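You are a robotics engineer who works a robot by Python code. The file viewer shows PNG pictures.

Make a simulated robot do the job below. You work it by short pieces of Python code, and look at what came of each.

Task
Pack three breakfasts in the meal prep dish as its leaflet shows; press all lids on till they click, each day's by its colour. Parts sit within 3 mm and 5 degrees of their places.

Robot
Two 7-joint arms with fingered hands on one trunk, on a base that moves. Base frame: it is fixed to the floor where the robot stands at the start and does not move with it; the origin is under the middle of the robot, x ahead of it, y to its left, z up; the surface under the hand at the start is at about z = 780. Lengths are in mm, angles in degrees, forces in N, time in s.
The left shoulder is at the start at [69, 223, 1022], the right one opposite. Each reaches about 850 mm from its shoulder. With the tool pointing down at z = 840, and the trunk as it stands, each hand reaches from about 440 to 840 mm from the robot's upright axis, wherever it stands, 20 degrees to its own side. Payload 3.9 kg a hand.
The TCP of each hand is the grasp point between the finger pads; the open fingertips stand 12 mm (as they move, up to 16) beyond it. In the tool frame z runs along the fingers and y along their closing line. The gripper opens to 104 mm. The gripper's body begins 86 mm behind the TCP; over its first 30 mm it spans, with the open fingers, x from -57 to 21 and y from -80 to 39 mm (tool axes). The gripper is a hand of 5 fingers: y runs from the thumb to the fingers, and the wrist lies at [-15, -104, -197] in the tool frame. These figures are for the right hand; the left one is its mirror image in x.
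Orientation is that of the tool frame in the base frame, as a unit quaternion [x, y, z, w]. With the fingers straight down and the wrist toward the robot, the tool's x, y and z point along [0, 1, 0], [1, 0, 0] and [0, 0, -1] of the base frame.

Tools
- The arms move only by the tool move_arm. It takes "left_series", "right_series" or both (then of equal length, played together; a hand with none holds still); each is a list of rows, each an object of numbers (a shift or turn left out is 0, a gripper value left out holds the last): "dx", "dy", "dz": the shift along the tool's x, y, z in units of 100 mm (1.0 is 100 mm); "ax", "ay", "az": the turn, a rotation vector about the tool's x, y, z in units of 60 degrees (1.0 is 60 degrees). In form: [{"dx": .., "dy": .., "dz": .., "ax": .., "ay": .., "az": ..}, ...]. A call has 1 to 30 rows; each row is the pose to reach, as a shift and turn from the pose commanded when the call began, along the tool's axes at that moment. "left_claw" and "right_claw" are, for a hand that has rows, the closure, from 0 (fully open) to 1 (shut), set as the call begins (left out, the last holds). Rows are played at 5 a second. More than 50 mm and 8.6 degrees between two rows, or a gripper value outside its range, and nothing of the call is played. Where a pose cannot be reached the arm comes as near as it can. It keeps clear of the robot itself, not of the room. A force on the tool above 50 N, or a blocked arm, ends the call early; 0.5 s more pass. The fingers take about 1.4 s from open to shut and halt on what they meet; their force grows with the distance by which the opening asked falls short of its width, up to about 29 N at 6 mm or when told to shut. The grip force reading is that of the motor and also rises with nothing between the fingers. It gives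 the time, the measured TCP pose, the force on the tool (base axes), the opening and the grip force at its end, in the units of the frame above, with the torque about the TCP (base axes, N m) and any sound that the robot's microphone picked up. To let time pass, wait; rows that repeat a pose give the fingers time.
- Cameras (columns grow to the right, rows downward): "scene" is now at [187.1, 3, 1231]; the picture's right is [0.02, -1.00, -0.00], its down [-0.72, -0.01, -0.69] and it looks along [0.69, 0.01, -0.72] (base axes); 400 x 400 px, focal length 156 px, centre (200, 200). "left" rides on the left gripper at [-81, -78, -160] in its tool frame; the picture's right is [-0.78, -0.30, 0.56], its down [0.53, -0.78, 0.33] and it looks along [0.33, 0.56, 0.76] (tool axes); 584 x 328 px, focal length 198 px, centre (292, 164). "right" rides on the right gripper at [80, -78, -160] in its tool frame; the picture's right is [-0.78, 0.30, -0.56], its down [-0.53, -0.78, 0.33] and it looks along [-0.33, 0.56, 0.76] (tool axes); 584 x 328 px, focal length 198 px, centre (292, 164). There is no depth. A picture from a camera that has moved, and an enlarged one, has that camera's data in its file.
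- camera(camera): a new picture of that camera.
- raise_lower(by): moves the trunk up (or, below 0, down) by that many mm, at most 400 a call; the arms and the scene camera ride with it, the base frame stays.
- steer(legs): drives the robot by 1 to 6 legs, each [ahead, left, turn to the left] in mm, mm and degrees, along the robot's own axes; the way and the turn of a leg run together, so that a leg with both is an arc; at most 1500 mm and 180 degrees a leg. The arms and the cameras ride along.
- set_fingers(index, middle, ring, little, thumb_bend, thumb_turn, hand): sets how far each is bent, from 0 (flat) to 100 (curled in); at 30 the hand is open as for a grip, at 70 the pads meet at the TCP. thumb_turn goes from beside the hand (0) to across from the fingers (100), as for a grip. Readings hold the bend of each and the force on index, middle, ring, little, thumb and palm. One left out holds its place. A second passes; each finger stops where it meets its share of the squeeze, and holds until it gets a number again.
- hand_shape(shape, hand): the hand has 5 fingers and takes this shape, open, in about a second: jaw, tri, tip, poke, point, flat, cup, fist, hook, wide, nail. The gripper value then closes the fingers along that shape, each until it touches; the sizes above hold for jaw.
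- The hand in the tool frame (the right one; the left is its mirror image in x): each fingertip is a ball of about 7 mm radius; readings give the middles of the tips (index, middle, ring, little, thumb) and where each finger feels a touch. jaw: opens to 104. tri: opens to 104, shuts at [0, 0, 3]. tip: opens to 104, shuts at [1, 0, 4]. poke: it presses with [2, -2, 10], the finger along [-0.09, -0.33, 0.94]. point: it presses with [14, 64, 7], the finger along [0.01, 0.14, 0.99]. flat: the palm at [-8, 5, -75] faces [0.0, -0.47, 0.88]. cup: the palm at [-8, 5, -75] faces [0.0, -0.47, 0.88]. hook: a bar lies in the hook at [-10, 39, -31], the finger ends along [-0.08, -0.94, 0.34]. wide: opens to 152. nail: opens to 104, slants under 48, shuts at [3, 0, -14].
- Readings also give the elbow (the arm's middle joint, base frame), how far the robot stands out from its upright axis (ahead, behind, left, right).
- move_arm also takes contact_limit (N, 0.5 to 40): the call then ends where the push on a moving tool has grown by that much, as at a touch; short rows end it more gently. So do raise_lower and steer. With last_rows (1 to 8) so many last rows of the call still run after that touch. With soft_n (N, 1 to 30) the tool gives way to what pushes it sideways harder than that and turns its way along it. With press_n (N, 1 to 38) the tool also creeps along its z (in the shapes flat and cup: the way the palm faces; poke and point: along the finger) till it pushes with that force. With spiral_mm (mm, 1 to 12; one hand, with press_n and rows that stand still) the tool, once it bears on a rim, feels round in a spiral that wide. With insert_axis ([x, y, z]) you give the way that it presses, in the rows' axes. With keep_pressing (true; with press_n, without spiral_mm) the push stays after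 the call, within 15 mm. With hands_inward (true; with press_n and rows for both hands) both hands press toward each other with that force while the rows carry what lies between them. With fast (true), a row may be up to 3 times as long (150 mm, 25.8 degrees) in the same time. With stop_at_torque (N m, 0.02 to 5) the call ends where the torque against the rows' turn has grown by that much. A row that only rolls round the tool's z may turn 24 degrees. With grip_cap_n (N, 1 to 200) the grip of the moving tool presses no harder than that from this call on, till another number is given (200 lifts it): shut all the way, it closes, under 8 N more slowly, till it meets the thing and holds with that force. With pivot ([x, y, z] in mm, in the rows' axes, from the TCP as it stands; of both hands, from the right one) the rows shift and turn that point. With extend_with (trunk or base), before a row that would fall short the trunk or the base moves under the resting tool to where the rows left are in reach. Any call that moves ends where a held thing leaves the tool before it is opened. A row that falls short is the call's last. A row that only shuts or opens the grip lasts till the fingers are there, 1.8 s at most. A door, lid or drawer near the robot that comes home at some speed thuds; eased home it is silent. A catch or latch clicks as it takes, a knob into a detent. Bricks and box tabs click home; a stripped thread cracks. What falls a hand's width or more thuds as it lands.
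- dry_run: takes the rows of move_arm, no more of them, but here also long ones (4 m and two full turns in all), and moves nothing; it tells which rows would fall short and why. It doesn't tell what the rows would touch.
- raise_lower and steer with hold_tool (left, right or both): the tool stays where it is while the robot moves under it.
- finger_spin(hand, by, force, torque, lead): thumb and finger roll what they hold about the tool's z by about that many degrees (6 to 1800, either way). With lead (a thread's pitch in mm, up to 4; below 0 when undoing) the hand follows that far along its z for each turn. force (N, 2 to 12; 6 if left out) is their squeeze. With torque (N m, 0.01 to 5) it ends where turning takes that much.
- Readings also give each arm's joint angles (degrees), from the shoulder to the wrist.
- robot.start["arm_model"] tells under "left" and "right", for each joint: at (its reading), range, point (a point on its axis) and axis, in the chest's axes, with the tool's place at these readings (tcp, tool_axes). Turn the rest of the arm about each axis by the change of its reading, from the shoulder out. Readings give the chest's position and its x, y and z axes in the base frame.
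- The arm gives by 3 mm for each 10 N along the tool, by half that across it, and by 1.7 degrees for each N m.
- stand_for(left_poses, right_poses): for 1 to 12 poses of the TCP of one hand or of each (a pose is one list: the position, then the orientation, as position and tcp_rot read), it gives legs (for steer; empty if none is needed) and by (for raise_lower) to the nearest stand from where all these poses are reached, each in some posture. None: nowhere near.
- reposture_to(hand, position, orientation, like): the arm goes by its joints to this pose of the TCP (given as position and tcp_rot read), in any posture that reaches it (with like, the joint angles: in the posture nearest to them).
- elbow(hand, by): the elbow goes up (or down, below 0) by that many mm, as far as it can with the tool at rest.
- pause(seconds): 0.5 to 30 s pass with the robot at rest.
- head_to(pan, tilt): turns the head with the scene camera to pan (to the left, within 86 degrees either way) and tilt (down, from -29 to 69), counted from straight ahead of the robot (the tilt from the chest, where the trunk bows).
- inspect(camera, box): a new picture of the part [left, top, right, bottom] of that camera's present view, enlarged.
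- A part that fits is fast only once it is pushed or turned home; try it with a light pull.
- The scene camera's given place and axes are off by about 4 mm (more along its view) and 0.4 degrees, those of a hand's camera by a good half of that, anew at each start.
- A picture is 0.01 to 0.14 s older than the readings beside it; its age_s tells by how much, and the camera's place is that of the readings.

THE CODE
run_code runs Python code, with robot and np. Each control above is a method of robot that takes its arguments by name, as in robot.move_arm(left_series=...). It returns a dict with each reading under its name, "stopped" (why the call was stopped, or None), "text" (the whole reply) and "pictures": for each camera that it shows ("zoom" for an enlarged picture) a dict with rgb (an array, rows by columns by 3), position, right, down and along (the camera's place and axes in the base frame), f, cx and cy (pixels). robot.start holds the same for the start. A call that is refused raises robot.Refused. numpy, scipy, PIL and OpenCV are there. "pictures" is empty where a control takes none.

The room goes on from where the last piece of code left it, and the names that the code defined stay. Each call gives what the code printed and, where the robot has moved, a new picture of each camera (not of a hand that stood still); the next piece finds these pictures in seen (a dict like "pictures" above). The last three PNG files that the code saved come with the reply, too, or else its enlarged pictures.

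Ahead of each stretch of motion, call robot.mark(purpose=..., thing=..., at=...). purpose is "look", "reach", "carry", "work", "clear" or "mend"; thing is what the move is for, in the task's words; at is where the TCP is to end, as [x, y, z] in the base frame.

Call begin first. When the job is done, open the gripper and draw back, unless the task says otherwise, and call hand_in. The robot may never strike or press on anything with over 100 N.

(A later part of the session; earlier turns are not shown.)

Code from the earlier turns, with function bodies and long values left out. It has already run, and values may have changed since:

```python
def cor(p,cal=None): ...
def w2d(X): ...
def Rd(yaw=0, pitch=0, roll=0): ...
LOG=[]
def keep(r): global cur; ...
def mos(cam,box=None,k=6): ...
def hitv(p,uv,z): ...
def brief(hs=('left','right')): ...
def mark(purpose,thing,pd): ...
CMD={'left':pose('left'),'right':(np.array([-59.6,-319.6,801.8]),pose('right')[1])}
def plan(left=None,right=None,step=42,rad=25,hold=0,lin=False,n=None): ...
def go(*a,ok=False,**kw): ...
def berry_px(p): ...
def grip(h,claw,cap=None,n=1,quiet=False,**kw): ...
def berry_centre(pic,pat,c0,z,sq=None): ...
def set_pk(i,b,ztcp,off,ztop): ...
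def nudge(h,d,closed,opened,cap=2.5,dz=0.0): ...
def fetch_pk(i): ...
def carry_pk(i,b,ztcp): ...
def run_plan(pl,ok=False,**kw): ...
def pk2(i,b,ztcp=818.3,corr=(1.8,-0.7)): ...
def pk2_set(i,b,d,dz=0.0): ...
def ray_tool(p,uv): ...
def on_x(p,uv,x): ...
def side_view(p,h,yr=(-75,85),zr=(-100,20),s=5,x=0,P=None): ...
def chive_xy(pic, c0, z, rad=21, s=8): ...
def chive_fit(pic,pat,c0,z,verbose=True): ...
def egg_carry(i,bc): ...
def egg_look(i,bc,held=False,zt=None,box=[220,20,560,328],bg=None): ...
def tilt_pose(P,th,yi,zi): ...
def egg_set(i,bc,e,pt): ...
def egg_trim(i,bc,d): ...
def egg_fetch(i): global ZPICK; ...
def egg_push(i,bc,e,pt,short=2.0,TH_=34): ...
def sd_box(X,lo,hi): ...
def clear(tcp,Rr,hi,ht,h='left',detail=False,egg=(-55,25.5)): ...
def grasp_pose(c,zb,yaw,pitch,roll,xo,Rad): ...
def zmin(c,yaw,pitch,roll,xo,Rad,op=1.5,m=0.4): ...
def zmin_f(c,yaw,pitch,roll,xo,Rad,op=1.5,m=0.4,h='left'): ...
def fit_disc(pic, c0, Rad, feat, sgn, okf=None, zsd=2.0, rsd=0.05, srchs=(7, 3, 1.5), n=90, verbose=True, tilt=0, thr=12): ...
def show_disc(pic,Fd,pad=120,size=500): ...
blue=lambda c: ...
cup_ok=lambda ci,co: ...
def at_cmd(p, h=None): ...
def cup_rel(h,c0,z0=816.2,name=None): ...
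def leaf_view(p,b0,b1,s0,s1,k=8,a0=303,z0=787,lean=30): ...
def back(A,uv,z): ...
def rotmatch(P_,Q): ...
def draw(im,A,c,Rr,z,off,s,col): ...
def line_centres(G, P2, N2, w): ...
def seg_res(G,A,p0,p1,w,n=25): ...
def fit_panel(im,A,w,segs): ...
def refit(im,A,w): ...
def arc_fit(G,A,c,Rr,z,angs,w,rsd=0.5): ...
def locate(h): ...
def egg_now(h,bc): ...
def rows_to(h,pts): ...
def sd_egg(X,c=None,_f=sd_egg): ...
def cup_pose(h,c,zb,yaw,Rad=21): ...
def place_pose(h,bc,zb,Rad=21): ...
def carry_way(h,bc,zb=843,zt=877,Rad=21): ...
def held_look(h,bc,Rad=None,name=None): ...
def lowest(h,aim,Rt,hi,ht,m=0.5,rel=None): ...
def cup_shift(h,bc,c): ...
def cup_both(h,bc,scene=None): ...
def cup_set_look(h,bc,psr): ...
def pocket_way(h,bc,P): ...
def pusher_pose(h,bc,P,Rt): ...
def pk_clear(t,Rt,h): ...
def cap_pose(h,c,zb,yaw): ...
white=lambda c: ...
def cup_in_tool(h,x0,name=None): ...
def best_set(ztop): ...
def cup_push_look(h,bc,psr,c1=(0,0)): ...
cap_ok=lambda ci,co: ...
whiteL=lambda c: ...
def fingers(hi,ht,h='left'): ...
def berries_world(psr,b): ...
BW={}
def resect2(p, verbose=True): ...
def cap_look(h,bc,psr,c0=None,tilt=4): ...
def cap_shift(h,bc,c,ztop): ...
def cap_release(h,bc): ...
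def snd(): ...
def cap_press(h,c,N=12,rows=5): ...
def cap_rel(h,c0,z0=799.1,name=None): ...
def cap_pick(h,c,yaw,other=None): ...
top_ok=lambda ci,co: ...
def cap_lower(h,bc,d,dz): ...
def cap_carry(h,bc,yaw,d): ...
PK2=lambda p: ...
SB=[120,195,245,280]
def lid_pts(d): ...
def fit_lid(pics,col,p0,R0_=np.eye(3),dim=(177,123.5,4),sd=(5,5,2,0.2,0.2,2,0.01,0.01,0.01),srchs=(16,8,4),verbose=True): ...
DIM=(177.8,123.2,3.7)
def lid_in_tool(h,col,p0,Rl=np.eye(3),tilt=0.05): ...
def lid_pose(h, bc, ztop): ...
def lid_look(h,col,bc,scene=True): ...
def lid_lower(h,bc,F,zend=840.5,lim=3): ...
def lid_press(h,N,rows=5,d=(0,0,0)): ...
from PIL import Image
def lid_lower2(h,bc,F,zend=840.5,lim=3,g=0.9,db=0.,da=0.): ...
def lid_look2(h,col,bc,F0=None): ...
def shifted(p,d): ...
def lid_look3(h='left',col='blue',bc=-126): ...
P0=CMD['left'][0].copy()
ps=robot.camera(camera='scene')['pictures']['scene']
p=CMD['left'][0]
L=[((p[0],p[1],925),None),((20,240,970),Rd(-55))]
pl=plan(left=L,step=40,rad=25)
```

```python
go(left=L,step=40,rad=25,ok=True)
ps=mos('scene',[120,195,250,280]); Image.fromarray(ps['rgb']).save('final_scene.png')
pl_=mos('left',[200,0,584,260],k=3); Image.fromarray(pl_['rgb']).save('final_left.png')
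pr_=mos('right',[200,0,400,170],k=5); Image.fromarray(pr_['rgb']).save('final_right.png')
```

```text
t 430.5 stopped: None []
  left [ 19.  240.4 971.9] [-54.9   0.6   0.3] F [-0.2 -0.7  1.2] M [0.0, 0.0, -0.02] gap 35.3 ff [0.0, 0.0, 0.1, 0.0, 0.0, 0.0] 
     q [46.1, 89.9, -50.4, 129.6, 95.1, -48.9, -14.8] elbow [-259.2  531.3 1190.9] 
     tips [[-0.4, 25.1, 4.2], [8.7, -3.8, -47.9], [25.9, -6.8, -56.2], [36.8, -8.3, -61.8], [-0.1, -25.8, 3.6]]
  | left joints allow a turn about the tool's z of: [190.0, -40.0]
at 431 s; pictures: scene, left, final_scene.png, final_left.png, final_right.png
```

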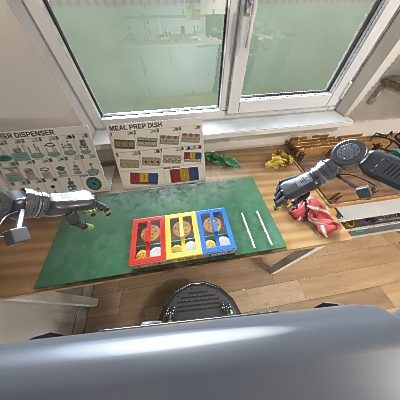

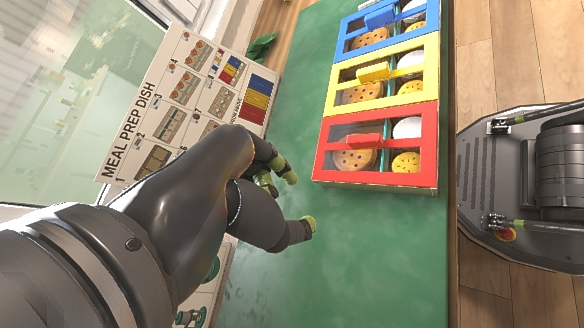

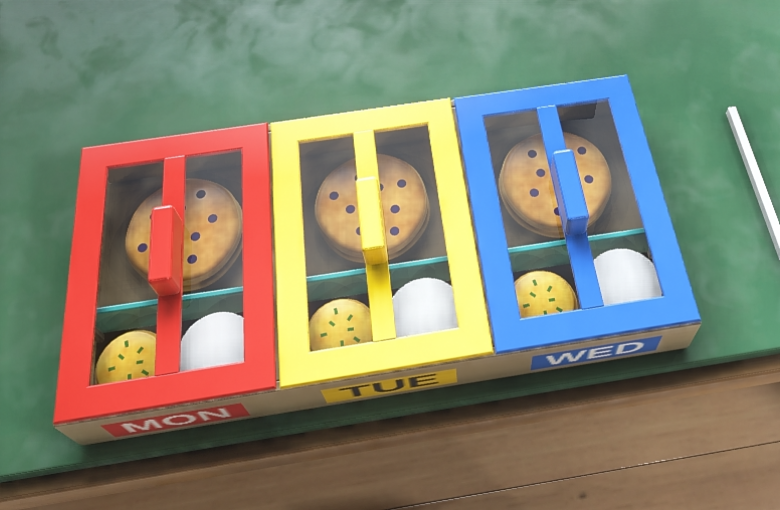

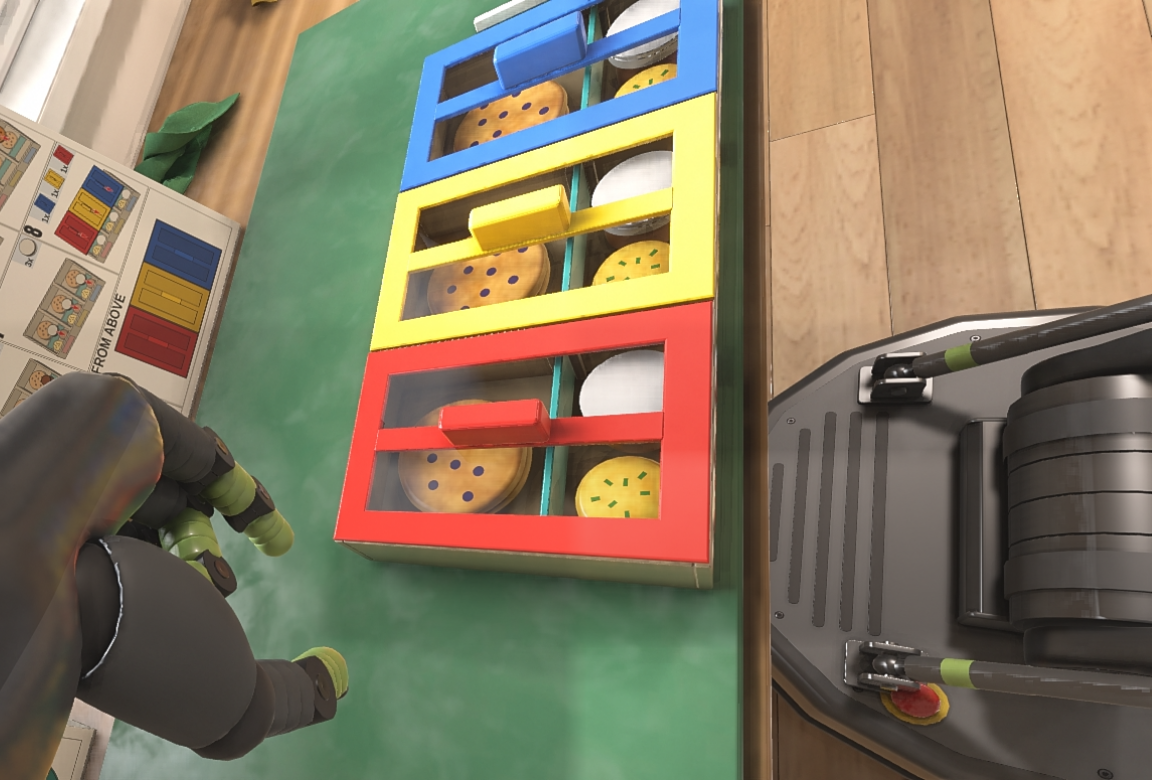

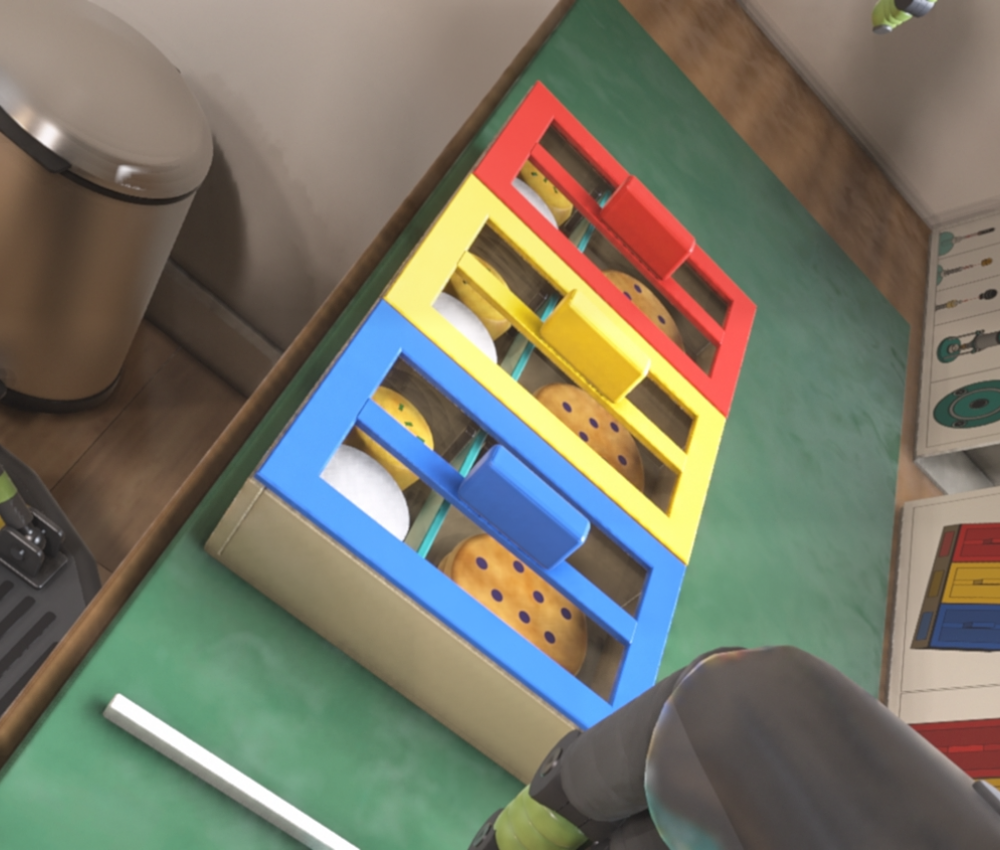

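```python
ps=shifted(mos('scene',SB),(-0.4,0.65,0))
for col,bc in (('red',126),('yellow',0),('blue',-126)):
    fit_lid([ps],col,[0,bc,840.5],np.eye(3),DIM,sd=(2,2,2,1,1,1.5,.01,.01,.01),srchs=(8,4))
uvb=berry_px(ps); Xb=w2d(hitv(cor(ps),uvb,814.6))
for k,B in BW.items():
    D=np.linalg.norm(Xb[:,None,:2]-B[None,:,:2],axis=2); m=D.min(1)<5
    print(k,m.sum(),'berry shift since verified',(Xb[m,:2]-B[D.argmin(1)[m],:2]).mean(0) if m.any() else None)
q=mos('scene',[105,115,210,192]); Image.fromarray(q['rgb']).resize((1260,924),Image.LANCZOS).save('leaflet_final.png')
```

```text
lid red [142] med 0.04 top centre [1.01, 126.02, 839.68] rot [0.11, 0.24, 0.15] dim [177.8, 123.2, 3.7] sd [0.31, 0.19, 0.7, 0.26, 0.19, 0.08]
 lid yellow [141] med 0.05 top centre [-0.51, -0.53, 842.04] rot [0.12, 0.6, 0.28] dim [177.8, 123.2, 3.7] sd [0.25, 0.08, 0.57, 0.33, 0.18, 0.08]
 lid blue [144] med 0.07 top centre [0.73, -126.08, 841.01] rot [-0.54, 1.36, -0.34] dim [177.8, 123.2, 3.7] sd [0.29, 0.14, 0.66, 0.31, 0.19, 0.09]
126 4 berry shift since verified [ 0.6 -0.4]
0 5 berry shift since verified [ 0.4 -0.4]
-126 4 berry shift since verified [ 0.2 -0.3]
at 431 s; pictures: leaflet_final.png
```

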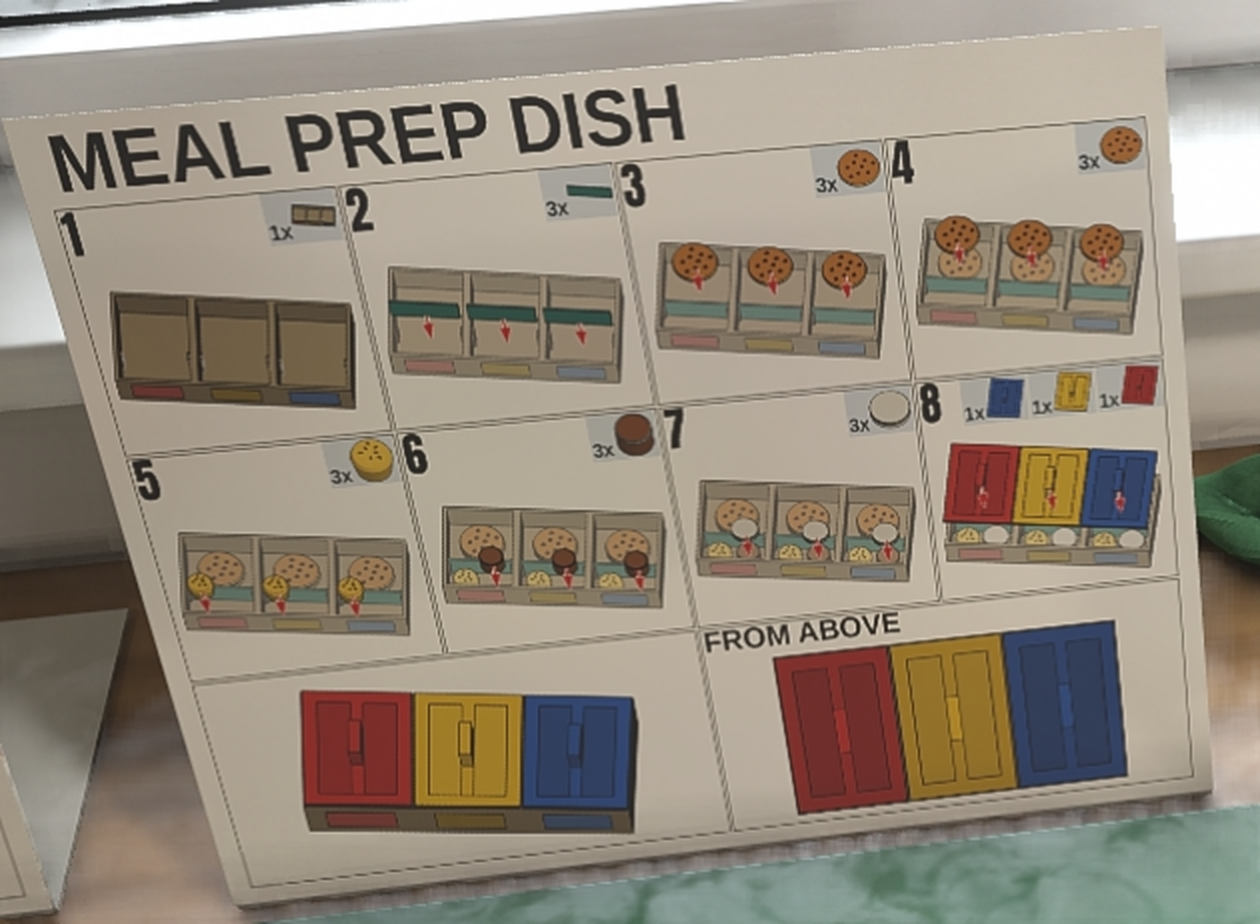

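Request:
hand_in()

```text
Handed in.
```

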